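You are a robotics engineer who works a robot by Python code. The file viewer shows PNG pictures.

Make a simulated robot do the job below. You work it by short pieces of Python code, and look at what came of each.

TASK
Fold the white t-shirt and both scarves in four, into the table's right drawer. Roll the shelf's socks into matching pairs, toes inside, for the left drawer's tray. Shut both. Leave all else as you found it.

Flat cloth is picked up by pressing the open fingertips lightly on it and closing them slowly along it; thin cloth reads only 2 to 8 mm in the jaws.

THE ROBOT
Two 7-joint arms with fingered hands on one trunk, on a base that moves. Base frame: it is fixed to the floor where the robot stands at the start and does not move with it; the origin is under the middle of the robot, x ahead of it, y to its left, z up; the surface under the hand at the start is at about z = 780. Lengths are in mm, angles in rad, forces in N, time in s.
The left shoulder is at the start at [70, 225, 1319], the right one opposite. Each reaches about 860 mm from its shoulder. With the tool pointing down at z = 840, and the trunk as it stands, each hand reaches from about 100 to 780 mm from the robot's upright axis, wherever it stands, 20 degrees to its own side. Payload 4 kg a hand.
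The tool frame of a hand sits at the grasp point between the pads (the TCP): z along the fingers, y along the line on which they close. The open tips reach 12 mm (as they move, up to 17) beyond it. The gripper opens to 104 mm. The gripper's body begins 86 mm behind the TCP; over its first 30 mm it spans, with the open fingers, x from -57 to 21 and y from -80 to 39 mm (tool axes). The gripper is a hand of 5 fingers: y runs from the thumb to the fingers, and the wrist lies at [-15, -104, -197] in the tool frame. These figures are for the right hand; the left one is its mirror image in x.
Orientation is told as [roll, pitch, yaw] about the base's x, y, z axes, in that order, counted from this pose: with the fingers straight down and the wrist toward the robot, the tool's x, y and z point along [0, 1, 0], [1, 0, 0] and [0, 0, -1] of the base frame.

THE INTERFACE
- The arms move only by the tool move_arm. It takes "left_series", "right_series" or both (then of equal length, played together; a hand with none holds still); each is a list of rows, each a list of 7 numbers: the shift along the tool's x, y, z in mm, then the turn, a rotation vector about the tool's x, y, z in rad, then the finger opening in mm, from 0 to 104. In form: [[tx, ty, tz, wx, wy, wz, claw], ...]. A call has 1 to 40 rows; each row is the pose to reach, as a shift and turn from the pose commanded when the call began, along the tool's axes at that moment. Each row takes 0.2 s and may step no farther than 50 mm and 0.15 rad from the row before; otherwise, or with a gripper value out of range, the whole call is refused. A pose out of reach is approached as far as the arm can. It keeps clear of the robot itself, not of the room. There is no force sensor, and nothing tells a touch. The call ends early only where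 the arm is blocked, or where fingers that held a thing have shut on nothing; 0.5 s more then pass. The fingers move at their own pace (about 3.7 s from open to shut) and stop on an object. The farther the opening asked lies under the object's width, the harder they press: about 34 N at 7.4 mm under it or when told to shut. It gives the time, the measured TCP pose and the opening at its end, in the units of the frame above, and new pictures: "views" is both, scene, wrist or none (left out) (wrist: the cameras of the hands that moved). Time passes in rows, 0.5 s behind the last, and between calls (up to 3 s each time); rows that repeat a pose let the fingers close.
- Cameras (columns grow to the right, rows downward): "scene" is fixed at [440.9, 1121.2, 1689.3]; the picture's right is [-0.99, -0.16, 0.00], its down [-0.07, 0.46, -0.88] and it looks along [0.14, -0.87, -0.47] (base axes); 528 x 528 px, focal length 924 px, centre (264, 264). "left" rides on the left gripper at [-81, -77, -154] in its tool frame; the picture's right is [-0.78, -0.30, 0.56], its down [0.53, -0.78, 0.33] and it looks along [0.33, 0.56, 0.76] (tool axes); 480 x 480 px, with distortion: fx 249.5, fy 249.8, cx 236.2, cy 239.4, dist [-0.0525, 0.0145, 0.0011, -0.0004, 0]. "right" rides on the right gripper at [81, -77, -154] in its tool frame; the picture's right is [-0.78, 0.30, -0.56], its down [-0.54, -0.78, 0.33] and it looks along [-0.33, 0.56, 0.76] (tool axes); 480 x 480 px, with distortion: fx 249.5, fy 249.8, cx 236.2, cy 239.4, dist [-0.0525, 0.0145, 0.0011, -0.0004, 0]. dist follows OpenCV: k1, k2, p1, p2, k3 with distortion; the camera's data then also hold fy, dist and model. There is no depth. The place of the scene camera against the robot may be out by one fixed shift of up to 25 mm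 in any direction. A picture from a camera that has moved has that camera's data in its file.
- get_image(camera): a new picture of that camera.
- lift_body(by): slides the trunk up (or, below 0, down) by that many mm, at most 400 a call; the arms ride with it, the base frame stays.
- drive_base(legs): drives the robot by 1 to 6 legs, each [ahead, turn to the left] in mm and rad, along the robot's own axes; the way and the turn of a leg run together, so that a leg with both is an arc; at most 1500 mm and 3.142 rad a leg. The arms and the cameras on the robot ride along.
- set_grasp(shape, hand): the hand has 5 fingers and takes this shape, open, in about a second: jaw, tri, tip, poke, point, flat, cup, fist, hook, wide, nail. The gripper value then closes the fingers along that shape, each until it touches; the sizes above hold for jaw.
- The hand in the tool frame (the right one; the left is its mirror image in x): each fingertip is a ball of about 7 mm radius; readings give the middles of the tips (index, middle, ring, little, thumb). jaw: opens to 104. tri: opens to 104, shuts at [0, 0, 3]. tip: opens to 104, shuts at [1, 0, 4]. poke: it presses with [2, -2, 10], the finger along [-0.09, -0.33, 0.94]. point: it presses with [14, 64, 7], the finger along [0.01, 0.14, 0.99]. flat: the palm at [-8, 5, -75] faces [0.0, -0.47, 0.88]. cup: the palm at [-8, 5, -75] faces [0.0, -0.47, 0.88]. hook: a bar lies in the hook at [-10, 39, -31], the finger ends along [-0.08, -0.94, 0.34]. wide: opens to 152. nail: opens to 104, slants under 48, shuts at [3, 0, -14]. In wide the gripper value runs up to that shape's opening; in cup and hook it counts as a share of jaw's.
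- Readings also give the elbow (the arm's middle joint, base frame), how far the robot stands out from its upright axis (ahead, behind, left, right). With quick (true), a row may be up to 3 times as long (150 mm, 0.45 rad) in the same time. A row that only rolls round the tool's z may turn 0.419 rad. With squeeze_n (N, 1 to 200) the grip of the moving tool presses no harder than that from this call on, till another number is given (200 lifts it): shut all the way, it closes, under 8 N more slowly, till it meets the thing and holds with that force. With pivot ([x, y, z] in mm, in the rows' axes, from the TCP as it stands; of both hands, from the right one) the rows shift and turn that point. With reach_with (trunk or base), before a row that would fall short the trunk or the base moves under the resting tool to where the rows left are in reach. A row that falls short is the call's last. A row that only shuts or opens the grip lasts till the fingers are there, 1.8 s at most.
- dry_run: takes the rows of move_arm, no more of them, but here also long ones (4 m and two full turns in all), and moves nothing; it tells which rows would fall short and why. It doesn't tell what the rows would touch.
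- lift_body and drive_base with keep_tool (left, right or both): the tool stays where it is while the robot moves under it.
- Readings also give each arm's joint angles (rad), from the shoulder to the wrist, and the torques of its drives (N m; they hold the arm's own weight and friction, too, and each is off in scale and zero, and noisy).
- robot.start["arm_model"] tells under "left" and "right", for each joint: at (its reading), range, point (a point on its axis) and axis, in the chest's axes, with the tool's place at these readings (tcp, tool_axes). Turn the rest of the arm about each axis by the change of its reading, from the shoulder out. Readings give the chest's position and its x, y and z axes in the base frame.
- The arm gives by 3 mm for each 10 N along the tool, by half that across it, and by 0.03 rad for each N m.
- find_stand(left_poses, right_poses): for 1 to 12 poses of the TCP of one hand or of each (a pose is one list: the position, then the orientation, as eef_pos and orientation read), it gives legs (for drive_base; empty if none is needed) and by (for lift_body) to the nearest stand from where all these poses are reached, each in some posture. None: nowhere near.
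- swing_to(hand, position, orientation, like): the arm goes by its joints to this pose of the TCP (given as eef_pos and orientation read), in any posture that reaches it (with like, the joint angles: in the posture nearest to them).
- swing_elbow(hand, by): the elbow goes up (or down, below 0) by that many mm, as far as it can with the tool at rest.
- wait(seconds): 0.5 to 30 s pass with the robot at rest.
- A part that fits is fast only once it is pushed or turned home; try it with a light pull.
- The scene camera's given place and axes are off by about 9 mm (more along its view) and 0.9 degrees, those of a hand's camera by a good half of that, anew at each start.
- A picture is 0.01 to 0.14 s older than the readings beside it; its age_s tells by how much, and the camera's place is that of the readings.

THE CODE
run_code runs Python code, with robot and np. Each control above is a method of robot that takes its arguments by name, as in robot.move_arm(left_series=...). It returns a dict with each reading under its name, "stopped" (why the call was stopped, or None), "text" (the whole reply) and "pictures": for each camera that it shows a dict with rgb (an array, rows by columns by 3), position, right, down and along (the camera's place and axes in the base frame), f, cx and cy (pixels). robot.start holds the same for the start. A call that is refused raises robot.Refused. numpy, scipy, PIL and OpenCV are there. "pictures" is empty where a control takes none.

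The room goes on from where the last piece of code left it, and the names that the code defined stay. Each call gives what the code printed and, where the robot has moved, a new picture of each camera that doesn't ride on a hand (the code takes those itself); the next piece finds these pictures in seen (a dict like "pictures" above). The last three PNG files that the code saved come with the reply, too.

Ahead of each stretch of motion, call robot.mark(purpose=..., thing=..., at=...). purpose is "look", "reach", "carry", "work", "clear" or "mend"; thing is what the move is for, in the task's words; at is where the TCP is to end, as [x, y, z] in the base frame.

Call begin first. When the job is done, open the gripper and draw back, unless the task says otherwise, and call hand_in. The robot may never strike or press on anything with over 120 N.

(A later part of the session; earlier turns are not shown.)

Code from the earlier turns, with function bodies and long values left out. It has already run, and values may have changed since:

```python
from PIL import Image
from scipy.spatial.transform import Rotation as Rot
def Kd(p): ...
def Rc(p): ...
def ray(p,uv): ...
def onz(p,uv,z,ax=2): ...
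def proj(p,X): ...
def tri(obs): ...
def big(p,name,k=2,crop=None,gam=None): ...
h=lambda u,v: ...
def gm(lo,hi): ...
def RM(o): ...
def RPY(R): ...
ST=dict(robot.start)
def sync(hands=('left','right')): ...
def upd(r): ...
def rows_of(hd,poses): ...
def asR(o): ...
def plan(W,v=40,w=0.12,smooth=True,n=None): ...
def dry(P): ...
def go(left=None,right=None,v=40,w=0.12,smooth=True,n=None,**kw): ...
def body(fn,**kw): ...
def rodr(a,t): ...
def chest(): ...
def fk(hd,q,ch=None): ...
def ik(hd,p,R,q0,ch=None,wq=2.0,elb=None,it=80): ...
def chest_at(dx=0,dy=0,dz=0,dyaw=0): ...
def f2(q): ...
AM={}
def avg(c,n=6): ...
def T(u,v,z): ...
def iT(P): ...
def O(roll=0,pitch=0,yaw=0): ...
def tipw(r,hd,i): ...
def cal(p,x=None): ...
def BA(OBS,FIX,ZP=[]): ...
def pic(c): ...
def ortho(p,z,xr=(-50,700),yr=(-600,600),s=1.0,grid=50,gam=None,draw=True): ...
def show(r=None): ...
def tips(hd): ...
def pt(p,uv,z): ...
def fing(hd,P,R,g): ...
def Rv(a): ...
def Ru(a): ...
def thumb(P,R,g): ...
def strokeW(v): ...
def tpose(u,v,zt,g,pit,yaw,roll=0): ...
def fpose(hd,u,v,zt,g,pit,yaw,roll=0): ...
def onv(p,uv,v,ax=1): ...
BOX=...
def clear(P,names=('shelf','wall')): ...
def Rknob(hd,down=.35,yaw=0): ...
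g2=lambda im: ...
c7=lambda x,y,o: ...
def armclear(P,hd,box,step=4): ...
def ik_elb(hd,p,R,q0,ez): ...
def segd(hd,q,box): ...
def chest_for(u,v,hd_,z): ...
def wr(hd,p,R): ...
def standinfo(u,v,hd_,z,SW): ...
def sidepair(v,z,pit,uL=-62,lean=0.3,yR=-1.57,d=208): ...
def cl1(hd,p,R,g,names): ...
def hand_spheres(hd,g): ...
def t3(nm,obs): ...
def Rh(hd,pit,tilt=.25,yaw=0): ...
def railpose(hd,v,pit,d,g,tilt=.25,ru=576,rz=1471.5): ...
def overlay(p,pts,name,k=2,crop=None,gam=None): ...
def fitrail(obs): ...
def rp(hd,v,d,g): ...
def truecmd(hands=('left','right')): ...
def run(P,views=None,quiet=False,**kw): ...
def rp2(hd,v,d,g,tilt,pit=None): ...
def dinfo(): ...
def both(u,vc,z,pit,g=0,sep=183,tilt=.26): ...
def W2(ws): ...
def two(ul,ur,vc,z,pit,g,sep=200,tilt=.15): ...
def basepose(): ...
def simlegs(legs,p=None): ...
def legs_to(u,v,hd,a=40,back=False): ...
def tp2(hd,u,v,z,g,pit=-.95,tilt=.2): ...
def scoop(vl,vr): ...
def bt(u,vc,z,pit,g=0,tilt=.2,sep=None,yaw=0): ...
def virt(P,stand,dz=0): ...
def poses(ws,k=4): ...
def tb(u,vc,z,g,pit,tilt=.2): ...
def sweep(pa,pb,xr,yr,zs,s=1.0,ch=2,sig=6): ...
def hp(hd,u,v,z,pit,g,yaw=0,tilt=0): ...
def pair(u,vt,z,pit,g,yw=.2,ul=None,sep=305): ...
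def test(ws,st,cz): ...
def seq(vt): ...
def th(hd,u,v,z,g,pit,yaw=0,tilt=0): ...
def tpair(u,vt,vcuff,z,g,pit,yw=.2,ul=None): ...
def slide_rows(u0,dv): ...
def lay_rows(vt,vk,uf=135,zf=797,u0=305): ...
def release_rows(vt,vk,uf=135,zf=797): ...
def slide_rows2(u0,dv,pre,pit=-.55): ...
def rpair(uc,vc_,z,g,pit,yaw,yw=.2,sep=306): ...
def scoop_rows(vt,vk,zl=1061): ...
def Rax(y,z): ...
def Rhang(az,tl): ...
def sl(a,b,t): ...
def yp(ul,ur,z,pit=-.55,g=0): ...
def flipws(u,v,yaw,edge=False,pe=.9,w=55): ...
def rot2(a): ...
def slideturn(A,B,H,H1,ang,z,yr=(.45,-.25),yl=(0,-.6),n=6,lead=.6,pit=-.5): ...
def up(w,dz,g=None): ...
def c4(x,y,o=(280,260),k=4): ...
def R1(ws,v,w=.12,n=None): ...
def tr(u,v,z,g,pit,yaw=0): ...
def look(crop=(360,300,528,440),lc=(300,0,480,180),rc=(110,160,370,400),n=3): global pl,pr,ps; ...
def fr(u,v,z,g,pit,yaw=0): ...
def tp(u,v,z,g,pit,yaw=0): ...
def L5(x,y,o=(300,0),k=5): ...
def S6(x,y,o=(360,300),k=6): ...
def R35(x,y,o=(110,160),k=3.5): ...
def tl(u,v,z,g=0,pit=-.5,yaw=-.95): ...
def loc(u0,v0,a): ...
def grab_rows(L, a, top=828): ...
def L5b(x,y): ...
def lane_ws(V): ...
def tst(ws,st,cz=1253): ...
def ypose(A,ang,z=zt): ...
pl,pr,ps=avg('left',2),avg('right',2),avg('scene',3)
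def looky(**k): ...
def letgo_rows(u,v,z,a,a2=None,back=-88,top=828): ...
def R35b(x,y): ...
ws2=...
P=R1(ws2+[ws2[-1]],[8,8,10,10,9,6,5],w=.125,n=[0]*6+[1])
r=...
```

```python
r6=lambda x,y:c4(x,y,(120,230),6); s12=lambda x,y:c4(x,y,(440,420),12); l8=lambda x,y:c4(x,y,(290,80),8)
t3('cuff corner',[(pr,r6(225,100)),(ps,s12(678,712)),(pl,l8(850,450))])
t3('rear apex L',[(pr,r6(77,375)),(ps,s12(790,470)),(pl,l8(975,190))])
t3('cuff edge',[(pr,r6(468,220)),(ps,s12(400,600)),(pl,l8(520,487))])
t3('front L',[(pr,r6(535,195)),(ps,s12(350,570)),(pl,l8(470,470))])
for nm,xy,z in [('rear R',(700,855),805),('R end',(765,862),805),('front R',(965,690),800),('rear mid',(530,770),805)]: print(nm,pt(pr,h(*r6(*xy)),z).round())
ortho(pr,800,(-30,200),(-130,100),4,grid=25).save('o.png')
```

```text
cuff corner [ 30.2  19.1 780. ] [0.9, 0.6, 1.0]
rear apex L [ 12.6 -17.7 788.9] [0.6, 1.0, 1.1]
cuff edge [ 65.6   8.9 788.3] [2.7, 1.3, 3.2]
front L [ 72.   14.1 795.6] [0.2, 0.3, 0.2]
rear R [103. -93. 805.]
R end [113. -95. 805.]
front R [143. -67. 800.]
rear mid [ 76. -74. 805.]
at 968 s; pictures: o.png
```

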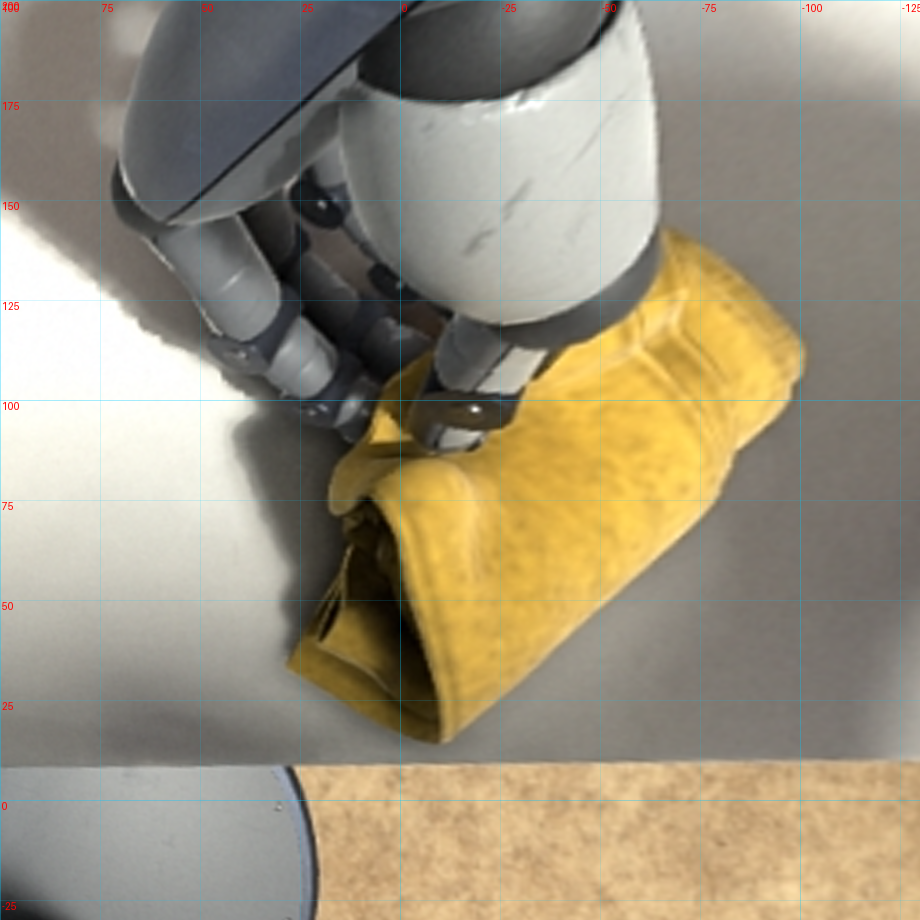

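```python
print(tips('right'))
ws,vs,ns=letgo_rows(90,-6,815,1.0,top=826)
ws=ws[:5]+[tp(95,-10,885,60,-.45,.8)]; vs=vs[:5]+[18]; ns=ns[:5]+[0]
P=R1(ws,vs,n=ns)
r=dry(P); clear(P,('table','shelf'))
if 'short' not in r['text']:
    robot.mark(purpose='clear',thing='yellow socks',at=[float(x) for x in P['right'][-1][0]])
    r=run(P)
    looky(lc=(280,20,460,200),rc=(40,200,300,440))
```

```text
[[ 93.4   8.4 799. ]
 [107.   -0.2 800.9]
 [120.5  -9.9 807.7]
 [137.9  -9.7 815.1]
 [ 91.9  -0.3 813.8]]
18 rows: every row is in reach
right fingertips at the last pose, as now bent (base frame): [[351.0, 11.0, 888.0], [362.0, -1.0, 888.0], [371.0, -17.0, 888.0], [379.0, -28.0, 900.0], [343.0, -3.0, 883.0]]
clearance {'right-table': (9.4, 6, 0), 'right-shelf': (171.4, 1, 53)}
left uvz [120.  215.6 830. ] cmd [120. 215. 830.] rpy [-0.0, -0.4, -1.0] open 0.0 elbow [-170.5  552.5 1118. ] q [-0.57, 1.12, -0.19, 2.0, -0.94, 0.26, 1.62]
right uvz [ 94.9 -10.2 884.8] cmd [ 95. -10. 885.] rpy [0.0, -0.44, 0.8] open 58.5 elbow [-205.6 -369.5  973. ] q [0.18, 0.58, -0.96, 2.19, 0.29, -0.71, 0.2]
t 976.1 base uv [-273.2   41.6] hd -0.170 chest z 1253.2 out [430.0, 270.0, 570.0, 490.0]
at 976 s; pictures: scene, l.png, r.png, s.png
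```

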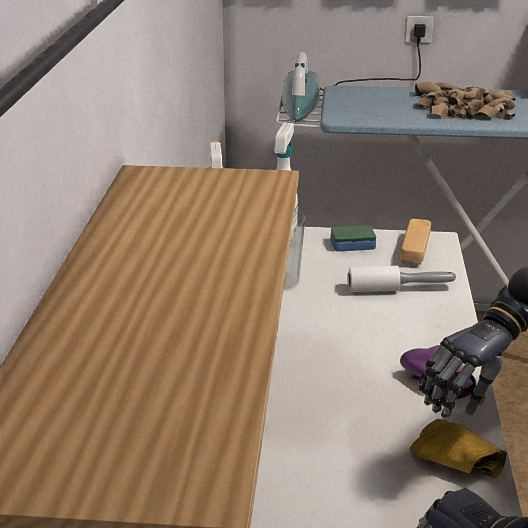

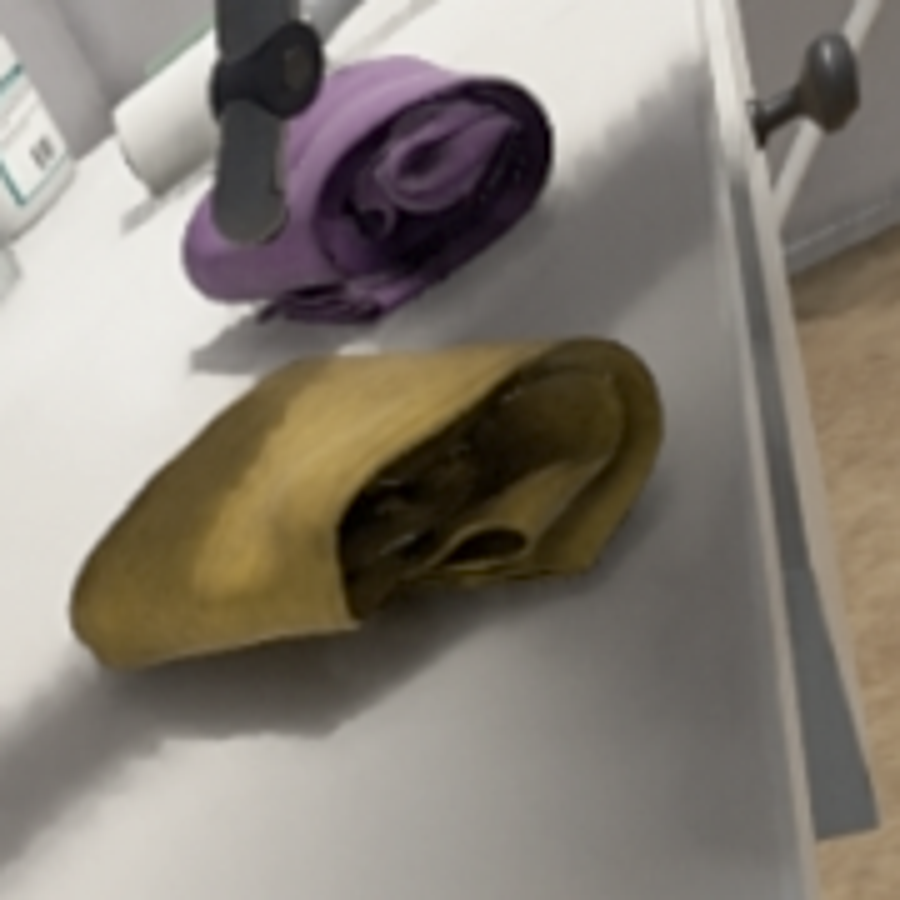

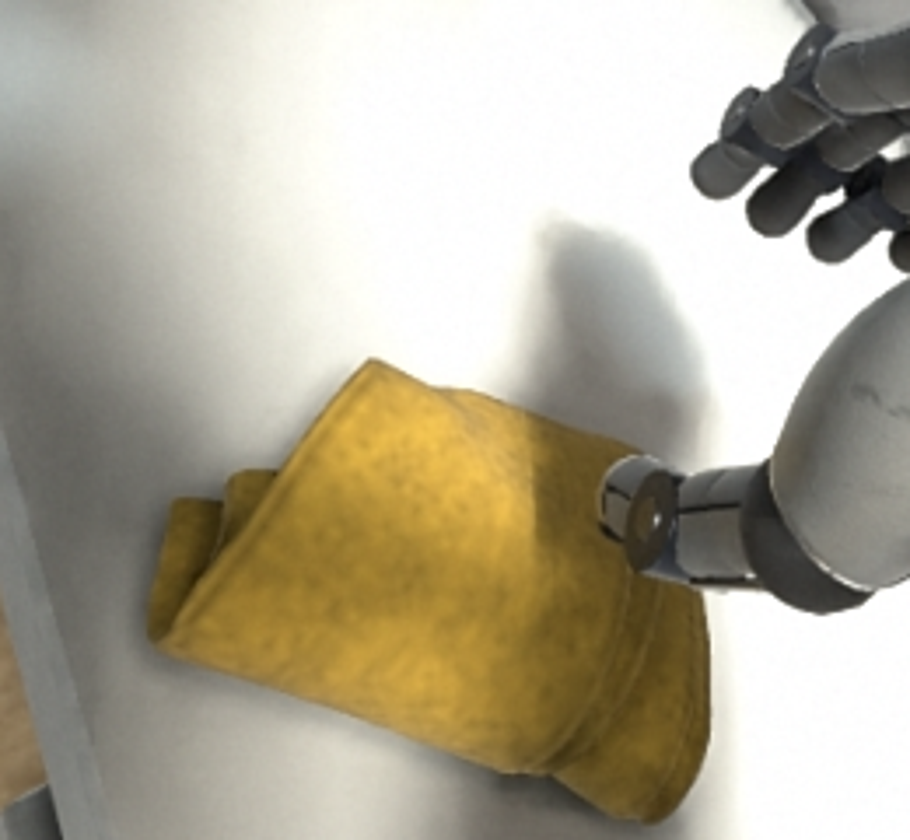

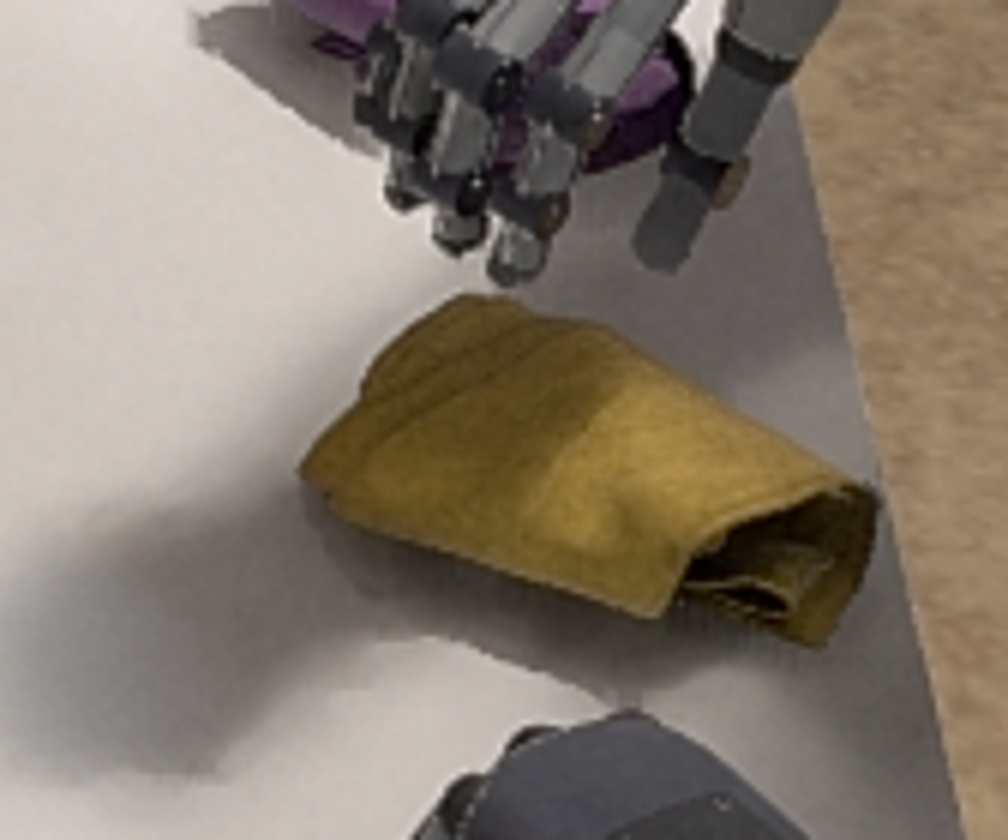

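```python
YL,YR,YS=pl,pr,ps
rr=lambda x,y:c4(x,y,(40,200),3.5); ss=lambda x,y:c4(x,y,(360,370),6)
t3('cuff corner',[(pr,rr(175,498)),(ps,ss(820,646)),(pl,L5b(590,570))])
t3('rear apex L',[(pr,rr(155,642)),(ps,ss(875,500)),(pl,L5b(655,400))])
t3('front L',[(pr,rr(372,360)),(ps,ss(680,580)),(pl,L5b(338,540))])
ortho(pr,802,(-30,200),(-130,100),4,grid=25).save('o.png')
print(ST['chest position'], basepose())
print(BOX)
for hd in ('left','right'):
    print(hd, iT(fk(hd,np.array(ST[hd+'_joint angles']))[2]).round())
    print([j['range'] for j in robot.start['arm_model'][hd]['joints']] if 'joints' in robot.start['arm_model'][hd] else robot.start['arm_model'][hd].keys())
```

```text
cuff corner [ 29.5  18.8 782.8] [1.6, 1.2, 2.6]
rear apex L [ 13.2 -12.9 798.9] [1.5, 5.1, 4.3]
front L [ 67.6  27.5 812.7] [2.8, 3.1, 4.0]
[-21.0, -6.3, 1253.2] [-273.2   41.6   -0.2]
{'shelf': ([355, -404, 1075], [690, 496, 1098]), 'wall': ([675, -2000, 0], [900, 2000, 2500]), 'table': ([0, -835, 755], [660, 825, 780]), 'drawerR': ((4, -745, 660), (400, -25, 750)), 'sideR': ([-340, -42, 667], [0, -30, 731]), 'frontR': ([-357, -770, 667], [-336, -22, 751]), 'floorR': ([-340, -757, 600], [140, -30, 675]), 'rail': ([566, -334, 1461], [586, 426, 1482]), 'drawerNow': ([7, -745, 667], [30, -30, 746]), 'pinkover': ([-32, -450, 757], [0, -170, 790]), 'shirt': ([-310, -290, 680], [-10, -42, 735]), 'knobR': ([-392, -409, 690], [-357, -375, 724]), 'sideR2': ([-340, -768, 667], [0, -755, 731]), 'greenover': ([-32, -155, 752], [0, 125, 792]), 'frontIn': ([-340, -760, 667], [-328, -30, 731]), 'knobR2': ((-28, -410, 690), (4, -374, 724))}
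left [[-176.  155. 1256.]
 [-164.  224. 1258.]
 [-171.  316. 1224.]
 [-174.  529. 1131.]
 [-103.  488. 1071.]
 [  39.  369.  971.]
 [  65.  329.  943.]]
dict_keys(['at', 'range', 'point', 'axis', 'slides', 'tcp', 'tool_axes'])
right [[-230. -150. 1250.]
 [-242. -219. 1248.]
 [-236. -274. 1166.]
 [-209. -390.  967.]
 [-142. -315.  971.]
 [ -19. -149. 1018.]
 [  15. -115.  992.]]
dict_keys(['at', 'range', 'point', 'axis', 'slides', 'tcp', 'tool_axes'])
at 976 s; pictures: o.png
```

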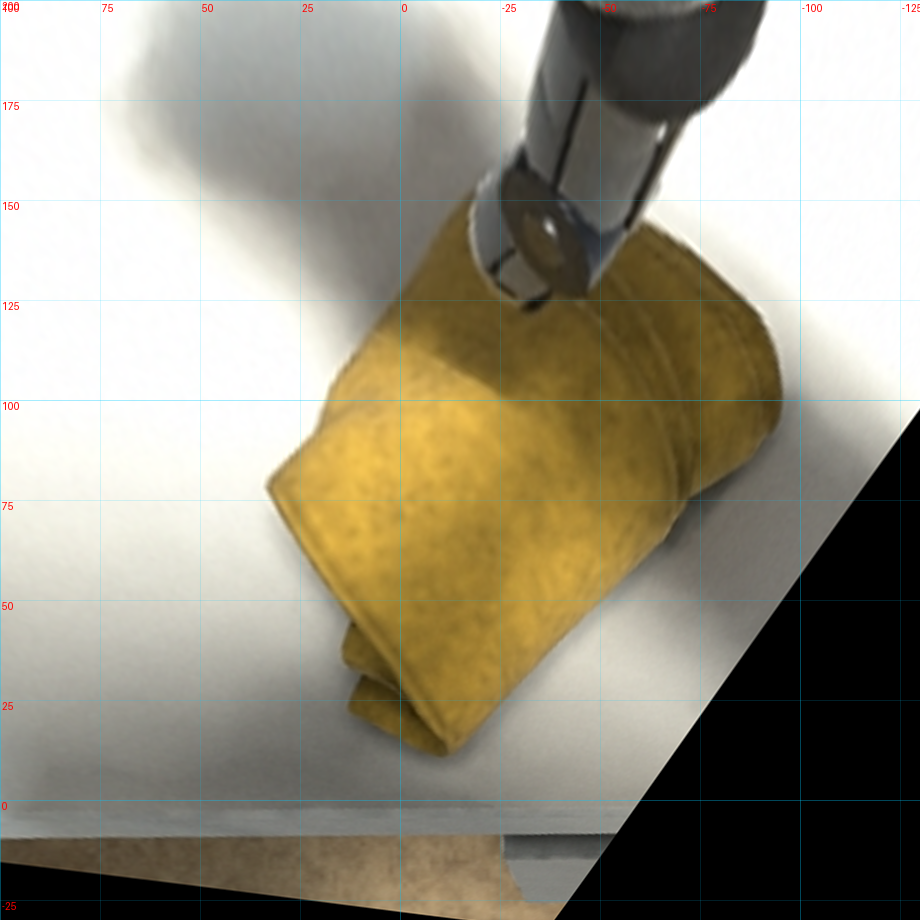

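```python
def chest_at(st,cz):
    cp,cR=chest(); b=basepose(); Rz=Rot.from_euler('z',st[2]-b[2]).as_matrix()
    p=Rz@(cp-T(b[0],b[1],0))+T(st[0],st[1],0); p[2]=cz
    return p,Rz@cR
def trace(hd,ps,st,cz,q0=None,pr_=True):
    ch=chest_at(st,cz); q=np.array(ST[hd+'_joint angles']) if q0 is None else q0; rg=np.array(AM[hd]['range']); out=[]
    for p,R,g in ps:
        q,e=ik(hd,p,R,q,ch); J=iT(fk(hd,q,ch)[2])
        out.append((q,e,J))
        if pr_: print(hd,iT(p).round(),'e %.1f'%e,'q',f2(q),'marg %.2f'%np.minimum(q-rg[:,0],rg[:,1]-q).min(),'elb',J[3].round(),'sw %d'%np.linalg.norm(J[5]-J[1]))
    return out
print(AM['left']['range'])
for st,cz in [((-660,100,-.17),1100),((-660,60,0),1100),((-650,20,0),1120),((-660,100,-.17),1180)]:
    print(st,cz)
    kn=[(T(u,371,706),Rknob('left',.3,y),30) for u,y in((-60,0),(15,0),(-100,0),(-220,0),(-345,0))]
    trace('left',kn,st,cz)
    trace('right',[tp(85,-28,800,80,-.3,.85),tp(85,-240,800,80,-.3,.6)],st,cz)
```

```text
[[-1.15192, 2.96706], [-0.40143, 2.56563], [-2.56563, 2.56563], [0.03491, 2.51327], [-2.86234, 2.86234], [-2.00713, 2.00713], [-3.00197, 3.00197]]
(-660, 100, -0.17) 1100
left [-60. 371. 706.] e 0.0 q [-0.1, -0.03, 0.12, 1.65, -1.23, -0.75, 2.72] marg 0.29 elb [-562.  283.  774.] sw 463
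left [ 15. 371. 706.] e 0.0 q [0.13, 0.01, 0.12, 1.4, -1.24, -0.74, 2.74] marg 0.26 elb [-487.  282.  780.] sw 514
left [-100.  371.  706.] e 0.0 q [-0.21, -0.05, 0.11, 1.76, -1.25, -0.75, 2.73] marg 0.27 elb [-602.  285.  778.] sw 438
left [-220.  371.  706.] e 0.0 q [-0.58, -0.08, 0.06, 2.0, -1.4, -0.74, 2.93] marg 0.07 elb [-715.  292.  818.] sw 380
left [-345.  371.  706.] e 34.0 q [-0.91, -0.39, 0.2, 2.21, -1.55, -0.42, 2.99] marg 0.01 elb [-798.  206.  900.] sw 324
right [ 85. -28. 800.] e 0.0 q [1.17, -0.1, -0.42, 0.39, 1.11, -0.93, -1.06] marg 0.30 elb [-317. -173.  985.] sw 635
right [  85. -240.  800.] e 0.0 q [1.15, 0.19, -0.33, 0.43, 1.16, -0.97, -1.08] marg 0.40 elb [-338. -268.  980.] sw 633
(-660, 60, 0) 1100
left [-60. 371. 706.] e 0.0 q [0.0, -0.04, 0.05, 1.55, -1.21, -0.65, 2.66] marg 0.34 elb [-562.  252.  775.] sw 484
left [ 15. 371. 706.] e 0.0 q [0.24, -0.03, 0.04, 1.27, -1.27, -0.65, 2.74] marg 0.26 elb [-486.  257.  789.] sw 538
left [-100.  371.  706.] e 0.0 q [-0.12, -0.03, 0.04, 1.67, -1.21, -0.66, 2.67] marg 0.33 elb [-602.  255.  775.] sw 458
left [-220.  371.  706.] e 0.0 q [-0.48, -0.04, 0.04, 1.95, -1.31, -0.62, 2.81] marg 0.19 elb [-718.  251.  803.] sw 393
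left [-345.  371.  706.] e 17.8 q [-0.82, -0.34, 0.24, 2.14, -1.57, -0.26, 2.99] marg 0.01 elb [-798.  157.  875.] sw 341
right [ 85. -28. 800.] e 0.0 q [0.98, 0.19, -0.59, 0.9, 1.11, -0.93, -0.68] marg 0.59 elb [-305. -240.  925.] sw 594
right [  85. -240.  800.] e 0.0 q [0.89, 0.5, -0.43, 0.97, 1.19, -0.96, -0.71] marg 0.90 elb [-345. -339.  921.] sw 584
(-650, 20, 0) 1120
left [-60. 371. 706.] e 0.0 q [0.0, -0.09, 0.24, 1.5, -1.27, -0.46, 2.66] marg 0.31 elb [-553.  199.  795.] sw 495
left [ 15. 371. 706.] e 0.0 q [0.23, -0.05, 0.22, 1.22, -1.37, -0.49, 2.77] marg 0.23 elb [-478.  212.  808.] sw 546
left [-100.  371.  706.] e 0.0 q [-0.12, -0.08, 0.21, 1.62, -1.24, -0.48, 2.67] marg 0.32 elb [-594.  203.  795.] sw 470
left [-220.  371.  706.] e 0.0 q [-0.47, -0.13, 0.24, 1.88, -1.35, -0.4, 2.84] marg 0.17 elb [-704.  186.  823.] sw 410
left [-345.  371.  706.] e 21.2 q [-0.74, -0.39, 0.46, 2.07, -1.53, -0.06, 2.99] marg 0.01 elb [-767.  106.  882.] sw 360
right [ 85. -28. 800.] e 0.0 q [0.95, 0.14, -0.65, 0.9, 1.07, -0.87, -0.62] marg 0.54 elb [-299. -263.  936.] sw 593
right [  85. -240.  800.] e 0.0 q [0.83, 0.48, -0.49, 1.07, 1.14, -0.9, -0.6] marg 0.88 elb [-344. -372.  924.] sw 571
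(-660, 100, -0.17) 1180
left [-60. 371. 706.] e 10.1 q [-0.03, -0.14, 0.27, 1.38, -1.57, -0.57, 2.99] marg 0.01 elb [-547.  248.  856.] sw 518
left [ 15. 371. 706.] e 15.0 q [0.19, -0.08, 0.28, 1.14, -1.57, -0.58, 2.99] marg 0.01 elb [-473.  254.  865.] sw 559
left [-100.  371.  706.] e 11.1 q [-0.14, -0.17, 0.27, 1.5, -1.57, -0.56, 2.99] marg 0.01 elb [-586.  244.  858.] sw 496
left [-220.  371.  706.] e 27.2 q [-0.47, -0.27, 0.26, 1.79, -1.57, -0.5, 2.99] marg 0.01 elb [-690.  229.  890.] sw 432
left [-345.  371.  706.] e 62.2 q [-0.79, -0.39, 0.28, 2.01, -1.54, -0.37, 2.99] marg 0.01 elb [-772.  204.  952.] sw 377
right [ 85. -28. 800.] e 14.2 q [1.17, -0.13, -0.58, 0.13, 1.44, -0.77, -1.35] marg 0.09 elb [-317. -158. 1065.] sw 641
right [  85. -240.  800.] e 12.5 q [1.17, 0.14, -0.39, 0.13, 1.39, -0.82, -1.39] marg 0.09 elb [-330. -251. 1064.] sw 641
at 976 s; pictures: none, as the robot has not moved
```

```python
def Rk(hd,down,yaw,roll):
    # roll about the tool's own z
    return Rknob(hd,down,yaw)@Rot.from_euler('z',roll).as_matrix()
res=[]
for st in [(-680,40,0),(-680,120,0),(-680,200,0),(-680,120,-.17),(-680,60,.25)]:
  for cz in (1080,1150):
    for roll in (-1.2,-.6,0,.6,1.2):
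      for down,yaw in ((.3,0),(.45,0),(.3,-.2),(.3,.2)):
        kn=[(T(u,371,706),Rk('left',down,yaw,roll),30) for u in(-60,15,-180,-345)]
        o=trace('left',kn,st,cz,pr_=False); rg=np.array(AM['left']['range'])
        e=max(x[1] for x in o); m=min(np.minimum(x[0]-rg[:,0],rg[:,1]-x[0]).min() for x in o)
        if e<1: res.append((round(m,2),st,cz,roll,down,yaw,f2(o[-1][0]),o[-1][2][3].round().tolist()))
res.sort(key=lambda x:-x[0])
for x in res[:25]: print(x)
print(Rk('left',.3,0,.6).round(2))
```

```text
(np.float64(0.56), (-680, 200, 0), 1080, 1.2, 0.45, 0, [-0.57, 0.54, -0.72, 1.96, -1.93, -1.21, 2.4], [-746.0, 562.0, 836.0])
(np.float64(0.44), (-680, 200, 0), 1080, 1.2, 0.3, 0.2, [-0.49, 0.37, -0.74, 1.79, -2.05, -1.43, 2.42], [-738.0, 513.0, 806.0])
(np.float64(0.43), (-680, 120, 0), 1080, 1.2, 0.45, 0, [-0.66, 0.71, -0.56, 1.97, -1.87, -1.2, 2.57], [-747.0, 529.0, 875.0])
(np.float64(0.37), (-680, 40, 0), 1150, -0.6, 0.3, -0.2, [-0.78, -0.02, 0.24, 2.07, -0.31, -0.39, 2.46], [-821.0, 243.0, 907.0])
(np.float64(0.34), (-680, 120, 0), 1080, 1.2, 0.3, 0.2, [-0.63, 0.46, -0.51, 1.83, -2.04, -1.32, 2.59], [-764.0, 461.0, 834.0])
(np.float64(0.34), (-680, 200, 0), 1080, 0.6, 0.45, 0, [-0.68, 0.23, -0.56, 2.02, -1.81, -1.14, 2.66], [-792.0, 468.0, 823.0])
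(np.float64(0.34), (-680, 120, -0.17), 1080, 1.2, 0.3, 0.2, [-0.78, 0.38, -0.34, 1.84, -2.07, -1.37, 2.66], [-751.0, 455.0, 854.0])
(np.float64(0.34), (-680, 60, 0.25), 1080, 1.2, 0.3, -0.2, [-0.55, 0.03, 0.24, 1.73, -0.46, 0.81, 1.0], [-811.0, 252.0, 794.0])
(np.float64(0.33), (-680, 40, 0), 1080, 1.2, 0.3, -0.2, [-0.65, -0.07, 0.52, 1.72, -0.39, 0.91, 1.03], [-789.0, 233.0, 811.0])
(np.float64(0.29), (-680, 200, 0), 1080, 1.2, 0.3, 0, [-0.52, 0.51, -0.74, 1.82, -2.08, -1.32, 2.55], [-735.0, 552.0, 824.0])
(np.float64(0.29), (-680, 60, 0.25), 1150, -1.2, 0.3, -0.2, [-0.54, 0.03, 0.11, 2.14, 0.24, -0.93, 2.35], [-807.0, 251.0, 862.0])
(np.float64(0.26), (-680, 40, 0), 1150, -0.6, 0.45, 0, [-0.7, -0.14, 0.2, 2.16, -0.5, -0.72, 2.51], [-798.0, 201.0, 891.0])
(np.float64(0.26), (-680, 60, 0.25), 1080, 0.6, 0.45, 0, [-0.61, 0.42, -0.35, 2.03, -1.64, -0.79, 2.74], [-840.0, 362.0, 827.0])
(np.float64(0.25), (-680, 40, 0), 1080, 0, 0.45, 0, [-0.81, -0.15, 0.17, 2.24, -1.05, -0.5, 2.5], [-825.0, 199.0, 843.0])
(np.float64(0.25), (-680, 120, 0), 1080, 0, 0.45, 0, [-0.82, -0.06, -0.18, 2.22, -1.37, -0.8, 2.73], [-830.0, 301.0, 846.0])
(np.float64(0.25), (-680, 120, 0), 1150, 1.2, 0.3, -0.2, [-0.59, -0.15, 0.37, 1.5, -0.35, 1.05, 0.77], [-770.0, 282.0, 872.0])
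(np.float64(0.24), (-680, 200, 0), 1150, 1.2, 0.45, 0, [-0.48, 0.46, -0.76, 1.67, -1.99, -1.27, 2.58], [-728.0, 539.0, 883.0])
(np.float64(0.23), (-680, 60, 0.25), 1080, -0.6, 0.3, -0.2, [-0.65, 0.06, -0.01, 2.28, -0.26, -0.69, 2.27], [-839.0, 250.0, 812.0])
(np.float64(0.22), (-680, 120, 0), 1080, 0.6, 0.45, 0, [-0.78, 0.31, -0.33, 2.07, -1.75, -0.99, 2.79], [-812.0, 417.0, 848.0])
(np.float64(0.22), (-680, 60, 0.25), 1150, -0.6, 0.3, -0.2, [-0.63, 0.04, -0.02, 2.04, -0.37, -0.49, 2.38], [-831.0, 248.0, 876.0])
(np.float64(0.21), (-680, 40, 0), 1150, -0.6, 0.3, 0, [-0.72, -0.19, 0.23, 2.08, -0.6, -0.48, 2.66], [-804.0, 187.0, 897.0])
(np.float64(0.2), (-680, 40, 0), 1080, -0.6, 0.3, -0.2, [-0.85, 0.03, 0.25, 2.32, -0.2, -0.58, 2.41], [-837.0, 258.0, 853.0])
(np.float64(0.2), (-680, 40, 0), 1150, 1.2, 0.3, 0, [-0.53, -0.17, 0.53, 1.47, -0.28, 1.01, 0.77], [-754.0, 200.0, 863.0])
(np.float64(0.2), (-680, 60, 0.25), 1080, 0, 0.45, 0, [-0.66, -0.01, -0.14, 2.18, -1.08, -0.63, 2.42], [-835.0, 226.0, 812.0])
(np.float64(0.19), (-680, 40, 0), 1080, -0.6, 0.3, 0, [-0.78, -0.16, 0.21, 2.33, -0.46, -0.67, 2.52], [-818.0, 195.0, 838.0])
[[-0.3  0.1  0.9]
 [ 0.5  0.8  0.1]
 [-0.8  0.5 -0.3]]
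at 976 s; pictures: none, as the robot has not moved
```

```python
pics={}
def walk(nm,o,d=0):
    if isinstance(o,dict):
        if 'rgb' in o and 'position' in o: pics[nm]=o
        elif d<3:
            for k,v in list(o.items()): 
                if isinstance(v,(dict,list,tuple)): walk(nm+'.'+str(k),v,d+1)
    elif isinstance(o,(list,tuple)) and d<2 and len(o)<20:
        for i,v in enumerate(o):
            if isinstance(v,dict): walk(nm+'.'+str(i),v,d+1)
for k,v in list(globals().items()):
    if k not in('pics','__builtins__'): walk(k,v)
walk('start',robot.start)
seen_ids=set(); cand=[]
for k,p in pics.items():
    if id(p) in seen_ids: continue
    seen_ids.add(id(p))
    n=0
    for X in [T(u,v,z) for u in(-500,-800,-1000) for v in(100,400,700) for z in (0,500)]:
        d=X-np.array(p['position']); zc=d@np.array(p['along'])
        if zc>0 and abs(d@np.array(p['right'])/zc)*p['f']<230 and abs(d@np.array(p['down'])/zc)*p['f']<230: n+=1
    if n: cand.append((n,k,iT(np.array(p['position'])).round().tolist()))
cand.sort(reverse=True); print(len(pics),cand[:12])
ims=[Image.fromarray(pics[k]['rgb']).resize((480,480)) for n,k,_ in cand[:4]]
M=Image.new('RGB',(960,960))
for i,im in enumerate(ims): M.paste(im,((i%2)*480,(i//2)*480))
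M.save('m.png')
big(pl,'l.png',2)
```

```text
53 []
at 976 s; pictures: m.png, l.png
```

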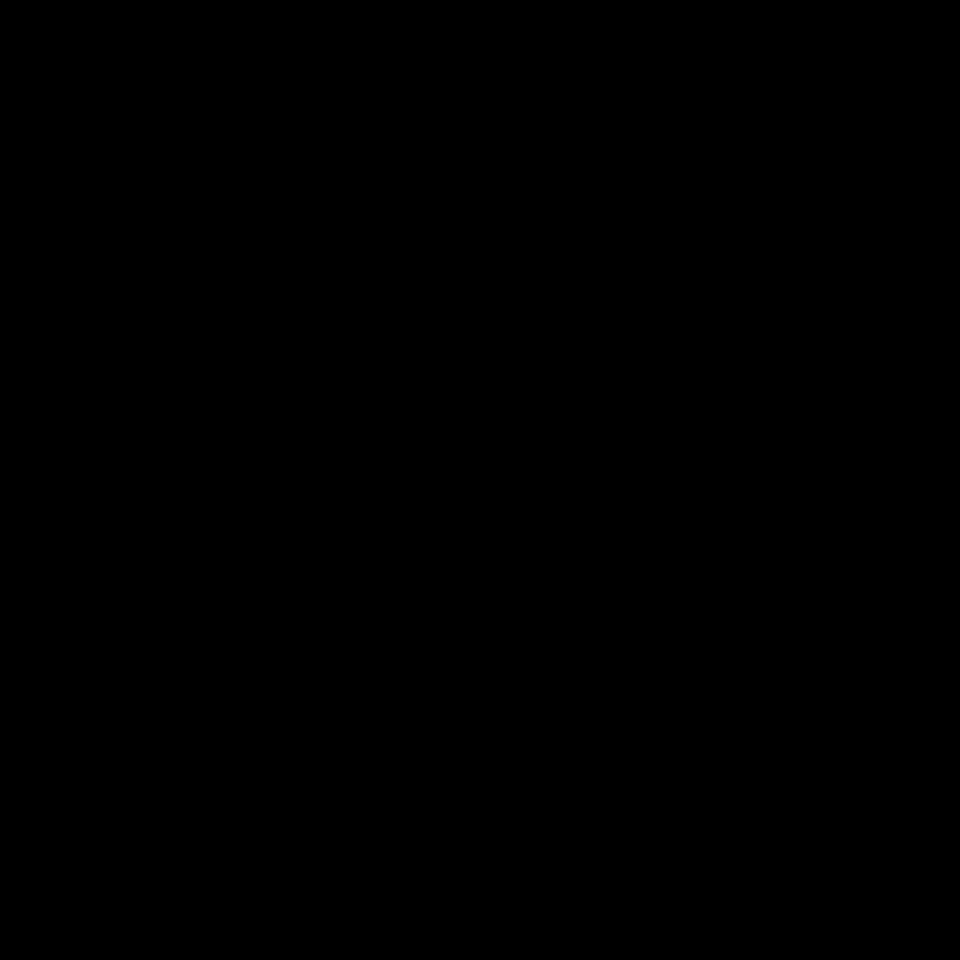

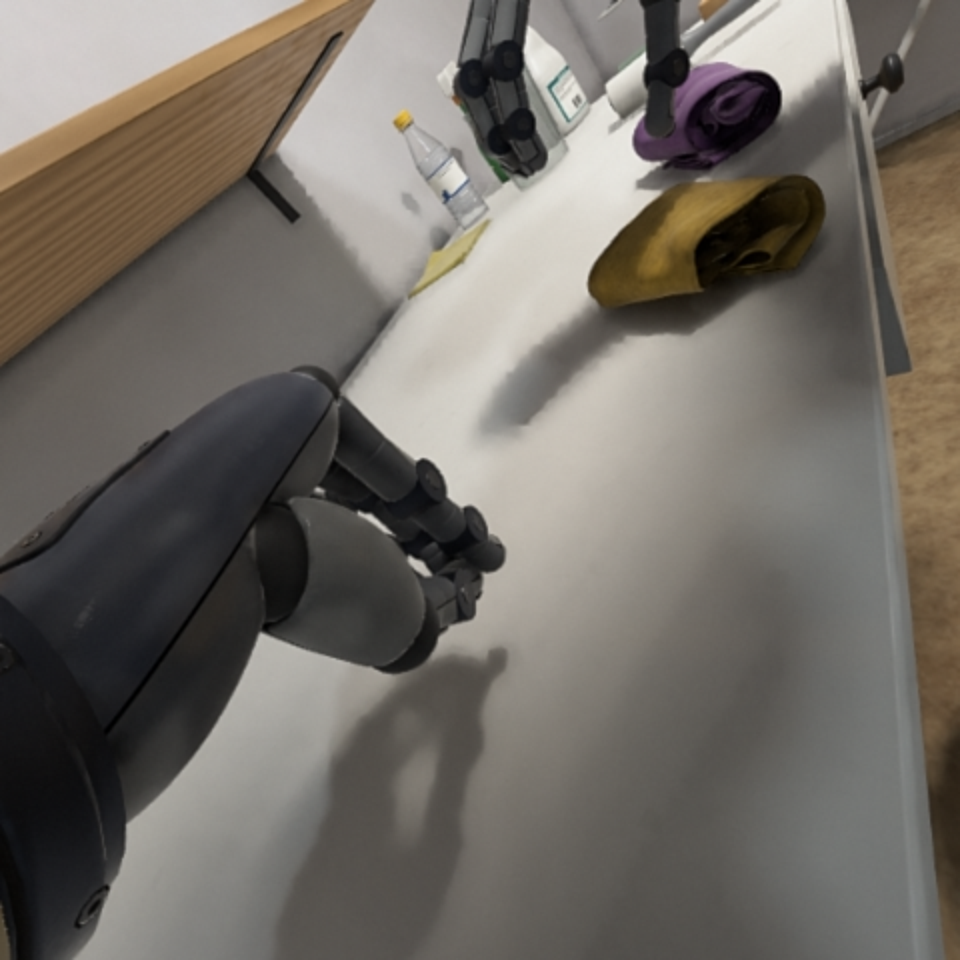

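```python
big(pr,'r.png',2)
res=[]
rgL=np.array(AM['left']['range']); rgR=np.array(AM['right']['range'])
mg=lambda o,rg:min(np.minimum(x[0]-rg[:,0],rg[:,1]-x[0]).min() for x in o)
for turn in (.17,.3,.42):
  st=tuple(simlegs([[-400,turn]]))
  for cz in (1110,1150):
    o2=trace('right',[tp(85,-28,800,80,-.3,.85),tp(85,-240,800,80,-.3,.6)],st,cz,pr_=False)
    sw=[round(np.linalg.norm(x[2][5]-x[2][1])) for x in o2]
    best=[]
    for roll in (-1.2,-.9,-.6):
      for down,yaw in ((.3,0),(.3,-.2),(.4,-.1)):
        kn=[(T(u,371,706),Rk('left',down,yaw,roll),30) for u in(-60,15,-180,-335)]
        o=trace('left',kn,st,cz,pr_=False)
        if max(x[1] for x in o)<1: best.append((round(mg(o,rgL),2),roll,down,yaw,o[-1][2][3].round().tolist()))
    best.sort(reverse=True); print(np.round(st,2),cz,'right sw',sw,best[:3])
```

```text
[-671.3   75.5    0. ] 1110 right sw [607, 602] [(np.float64(0.28), -0.6, 0.3, -0.2, [-823.0, 258.0, 877.0]), (np.float64(0.23), -0.6, 0.4, -0.1, [-810.0, 235.0, 867.0]), (np.float64(0.21), -0.9, 0.3, -0.2, [-818.0, 281.0, 872.0])]
[-671.3   75.5    0. ] 1150 right sw [618, 613] [(np.float64(0.35), -0.9, 0.3, -0.2, [-812.0, 279.0, 906.0]), (np.float64(0.29), -0.6, 0.3, -0.2, [-812.0, 248.0, 908.0]), (np.float64(0.28), -0.9, 0.4, -0.1, [-795.0, 242.0, 894.0])]
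[-671.7   49.5    0.1] 1110 right sw [577, 568] [(np.float64(0.31), -0.6, 0.3, -0.2, [-826.0, 252.0, 856.0]), (np.float64(0.26), -0.6, 0.4, -0.1, [-809.0, 223.0, 845.0]), (np.float64(0.25), -0.9, 0.3, -0.2, [-817.0, 264.0, 849.0])]
[-671.7   49.5    0.1] 1150 right sw [588, 580] [(np.float64(0.39), -0.9, 0.3, -0.2, [-813.0, 265.0, 886.0]), (np.float64(0.36), -1.2, 0.3, -0.2, [-802.0, 270.0, 878.0]), (np.float64(0.35), -0.6, 0.3, -0.2, [-817.0, 246.0, 889.0])]
[-670.    25.7    0.2] 1110 right sw [549, 538] [(np.float64(0.33), -0.6, 0.3, -0.2, [-826.0, 243.0, 839.0]), (np.float64(0.3), -0.9, 0.3, -0.2, [-813.0, 245.0, 831.0]), (np.float64(0.29), -1.2, 0.3, -0.2, [-789.0, 236.0, 818.0])]
[-670.    25.7    0.2] 1150 right sw [561, 551] [(np.float64(0.36), -1.2, 0.3, -0.2, [-794.0, 243.0, 860.0]), (np.float64(0.34), -0.9, 0.3, -0.2, [-812.0, 249.0, 870.0]), (np.float64(0.3), -0.6, 0.3, -0.2, [-820.0, 241.0, 875.0])]
at 976 s; pictures: r.png
```

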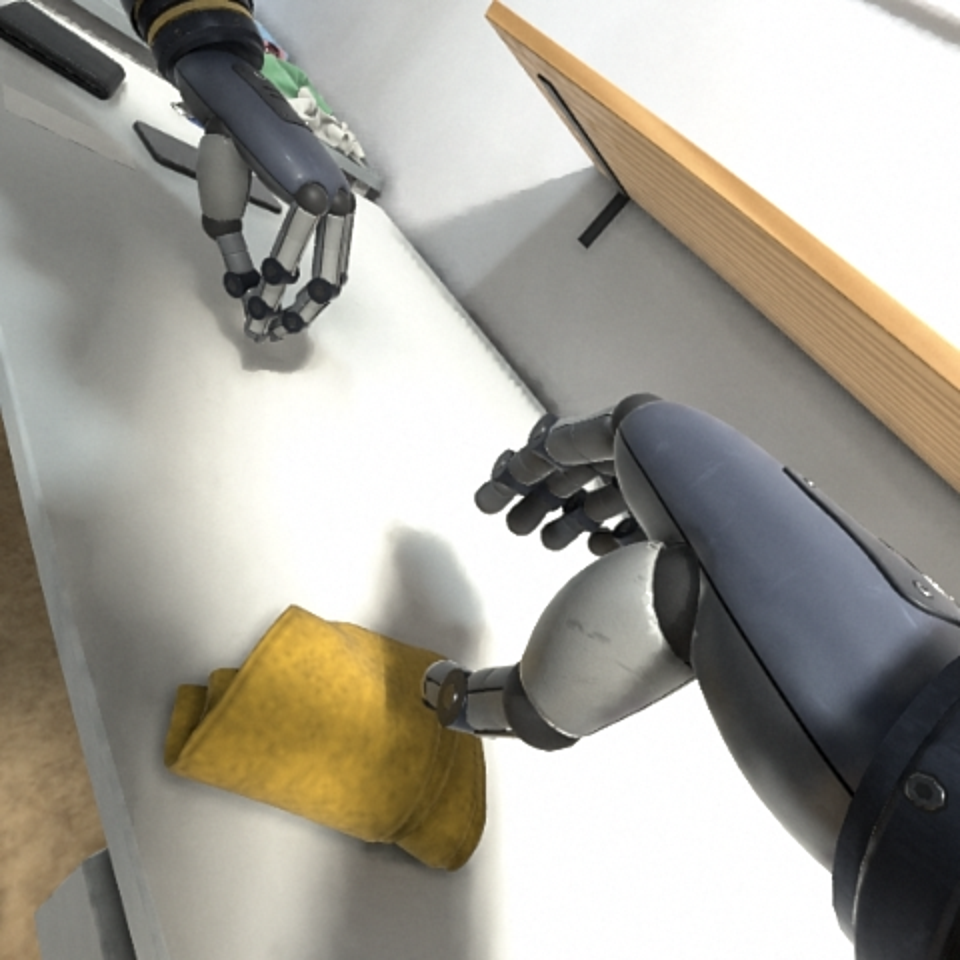

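```python
robot.mark(purpose='reach',thing='left drawer',at=[float(x) for x in T(15,371,706)])
r=body('drive_base',legs=[[-400,.36]]); print(r['stopped'])
if not r['stopped']:
    r=body('lift_body',by=-100); print(r['stopped'])
pl,pr=avg('left',3),avg('right',3); big(pl,'l.png',2); big(pr,'r.png',2)
```

```text
left uvz [-365.5  338.6  830. ] cmd [-365.5  338.6  830. ] rpy [-0.0, -0.4, -0.64] open 0.0 elbow [-755.1  553.9 1118. ] q [-0.58, 1.12, -0.19, 2.0, -0.94, 0.26, 1.62]
right uvz [-310.9  117.9  884.6] cmd [-310.9  117.9  884.6] rpy [0.0, -0.44, 1.15] open 58.7 elbow [-467.9 -323.4  973. ] q [0.18, 0.58, -0.96, 2.2, 0.29, -0.71, 0.2]
t 979.3 base uv [-668.2   39.4] hd 0.182 chest z 1253.2 out [430.0, 270.0, 570.0, 490.0]
None
left uvz [-366.1  339.1  730.9] cmd [-366.1  339.1  730.9] rpy [-0.0, -0.4, -0.64] open 0.0 elbow [-754.   554.9 1019. ] q [-0.57, 1.13, -0.2, 2.0, -0.93, 0.25, 1.62]
right uvz [-311.3  118.1  787.1] cmd [-311.3  118.1  787.1] rpy [0.0, -0.44, 1.15] open 58.7 elbow [-467.  -324.5  874. ] q [0.18, 0.59, -0.96, 2.2, 0.3, -0.72, 0.2]
t 981.1 base uv [-668.2   39.4] hd 0.182 chest z 1152.5 out [430.0, 270.0, 580.0, 490.0]
None
at 981 s; pictures: scene, l.png, r.png
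```

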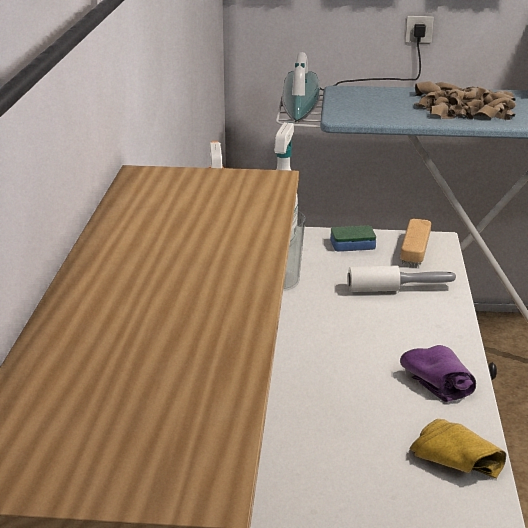

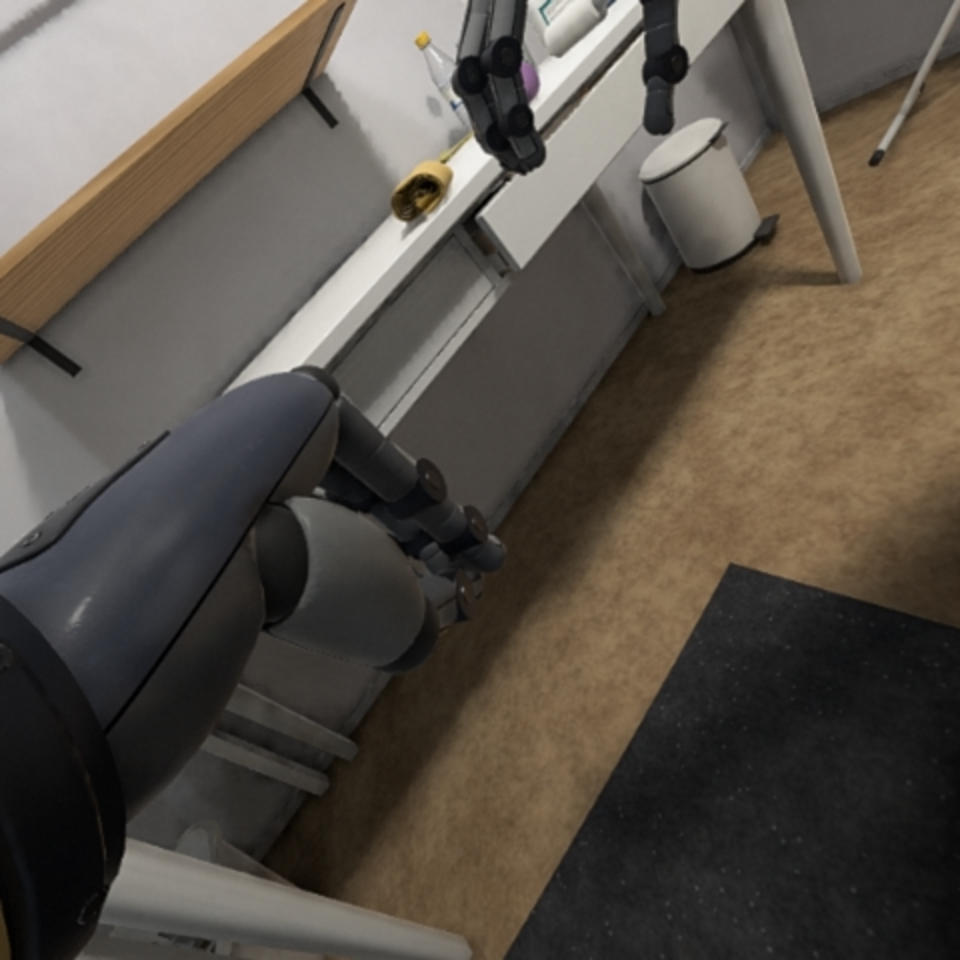

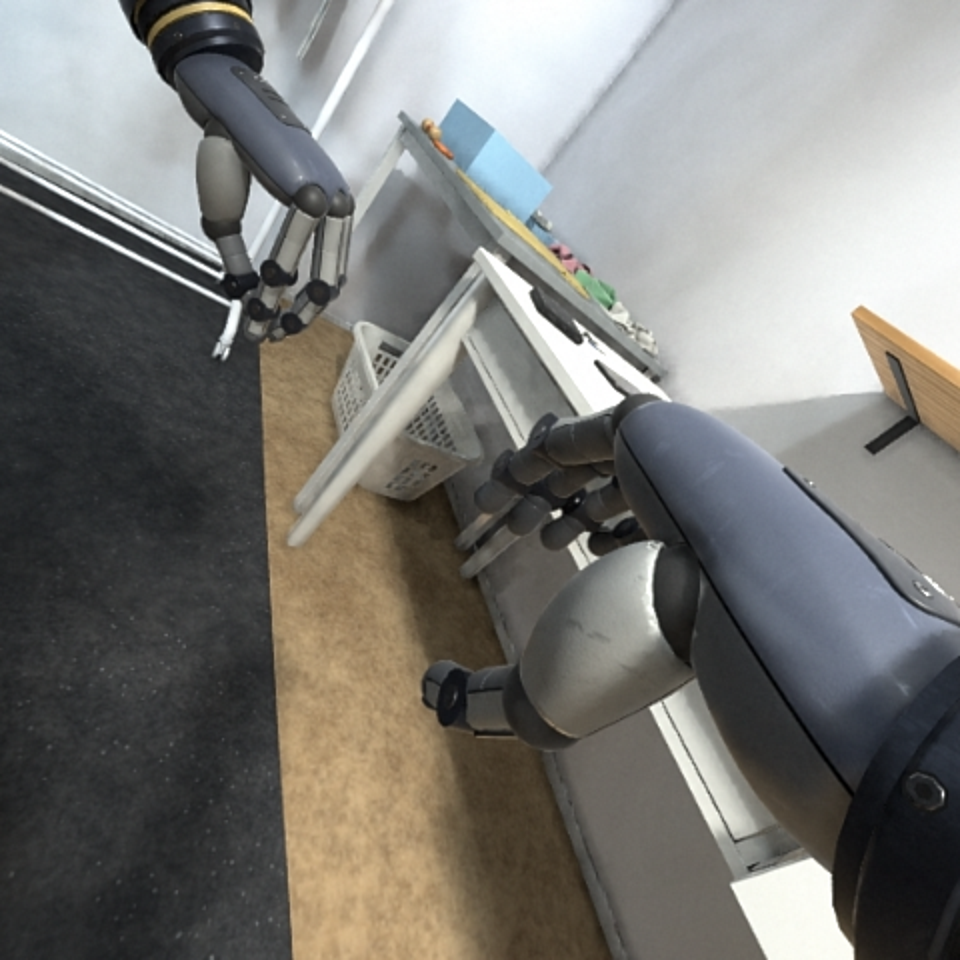

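```python
BOX['drawerL']=((36,25,660),(400,745,750)); BOX['knobL']=((2,355,690),(36,387,722))
RK=Rk('left',.3,-.2,-.8)
K=T(9,371,706)
pre=K-RK[:,2]*65
clear({'left':[(K+RK[:,2]*6,RK,g) for g in(46,25)]},('table','drawerL'))
P=plan({'left':[(pre,RK,46)],'right':[tp(-130,-90,890,90,-.3,.85)]},v=30,w=.125)
r=dry(P); clear(P,('table','drawerL','drawerR'))
o=trace('left',P['left'][::3],basepose(),ST['chest position'][2])
```

```text
clearance {'left-table': (6.1, 1, 39), 'left-drawerL': (7.4, 1, 36)}
22 rows: every row is in reach
left fingertips at the last pose, as now bent (base frame): [[175.0, 382.0, 728.0], [171.0, 372.0, 715.0], [162.0, 361.0, 705.0], [146.0, 354.0, 698.0], [168.0, 371.0, 727.0]]
right fingertips at the last pose, as now bent (base frame): [[145.0, -66.0, 897.0], [159.0, -77.0, 897.0], [172.0, -87.0, 902.0], [183.0, -98.0, 913.0], [107.0, -128.0, 876.0]]
clearance {'left-table': (38.8, 22, 36), 'left-drawerL': (73.9, 22, 36), 'left-drawerR': (379.0, 21, 36), 'right-table': (139.1, 22, 18), 'right-drawerL': (201.9, 19, 18), 'right-drawerR': (167.2, 22, 18), 'hands': (180.0, 1)}
left [-352.  341.  731.] e 0.0 q [-0.53, 1.08, -0.21, 1.97, -0.89, 0.26, 1.67] marg 0.55 elb [-750.  526. 1017.] sw 388
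left [-309.  347.  730.] e 0.0 q [-0.41, 0.96, -0.25, 1.87, -0.76, 0.21, 1.82] marg 0.65 elb [-743.  506.  979.] sw 413
left [-266.  353.  729.] e 0.0 q [-0.31, 0.87, -0.3, 1.79, -0.63, 0.1, 1.98] marg 0.72 elb [-728.  489.  949.] sw 431
left [-223.  359.  728.] e 0.0 q [-0.21, 0.77, -0.35, 1.74, -0.48, -0.06, 2.11] marg 0.78 elb [-707.  470.  922.] sw 443
left [-180.  365.  728.] e 0.0 q [-0.11, 0.65, -0.37, 1.69, -0.33, -0.25, 2.21] marg 0.79 elb [-681.  445.  895.] sw 454
left [-138.  371.  727.] e 0.0 q [-0.01, 0.5, -0.35, 1.63, -0.21, -0.45, 2.31] marg 0.69 elb [-648.  409.  868.] sw 467
left [-95. 377. 726.] e 0.0 q [0.11, 0.33, -0.28, 1.54, -0.16, -0.65, 2.42] marg 0.58 elb [-602.  366.  850.] sw 487
left [-52. 383. 725.] e 0.0 q [0.26, 0.16, -0.19, 1.4, -0.15, -0.83, 2.58] marg 0.42 elb [-545.  324.  848.] sw 515
at 981 s; pictures: scene
```

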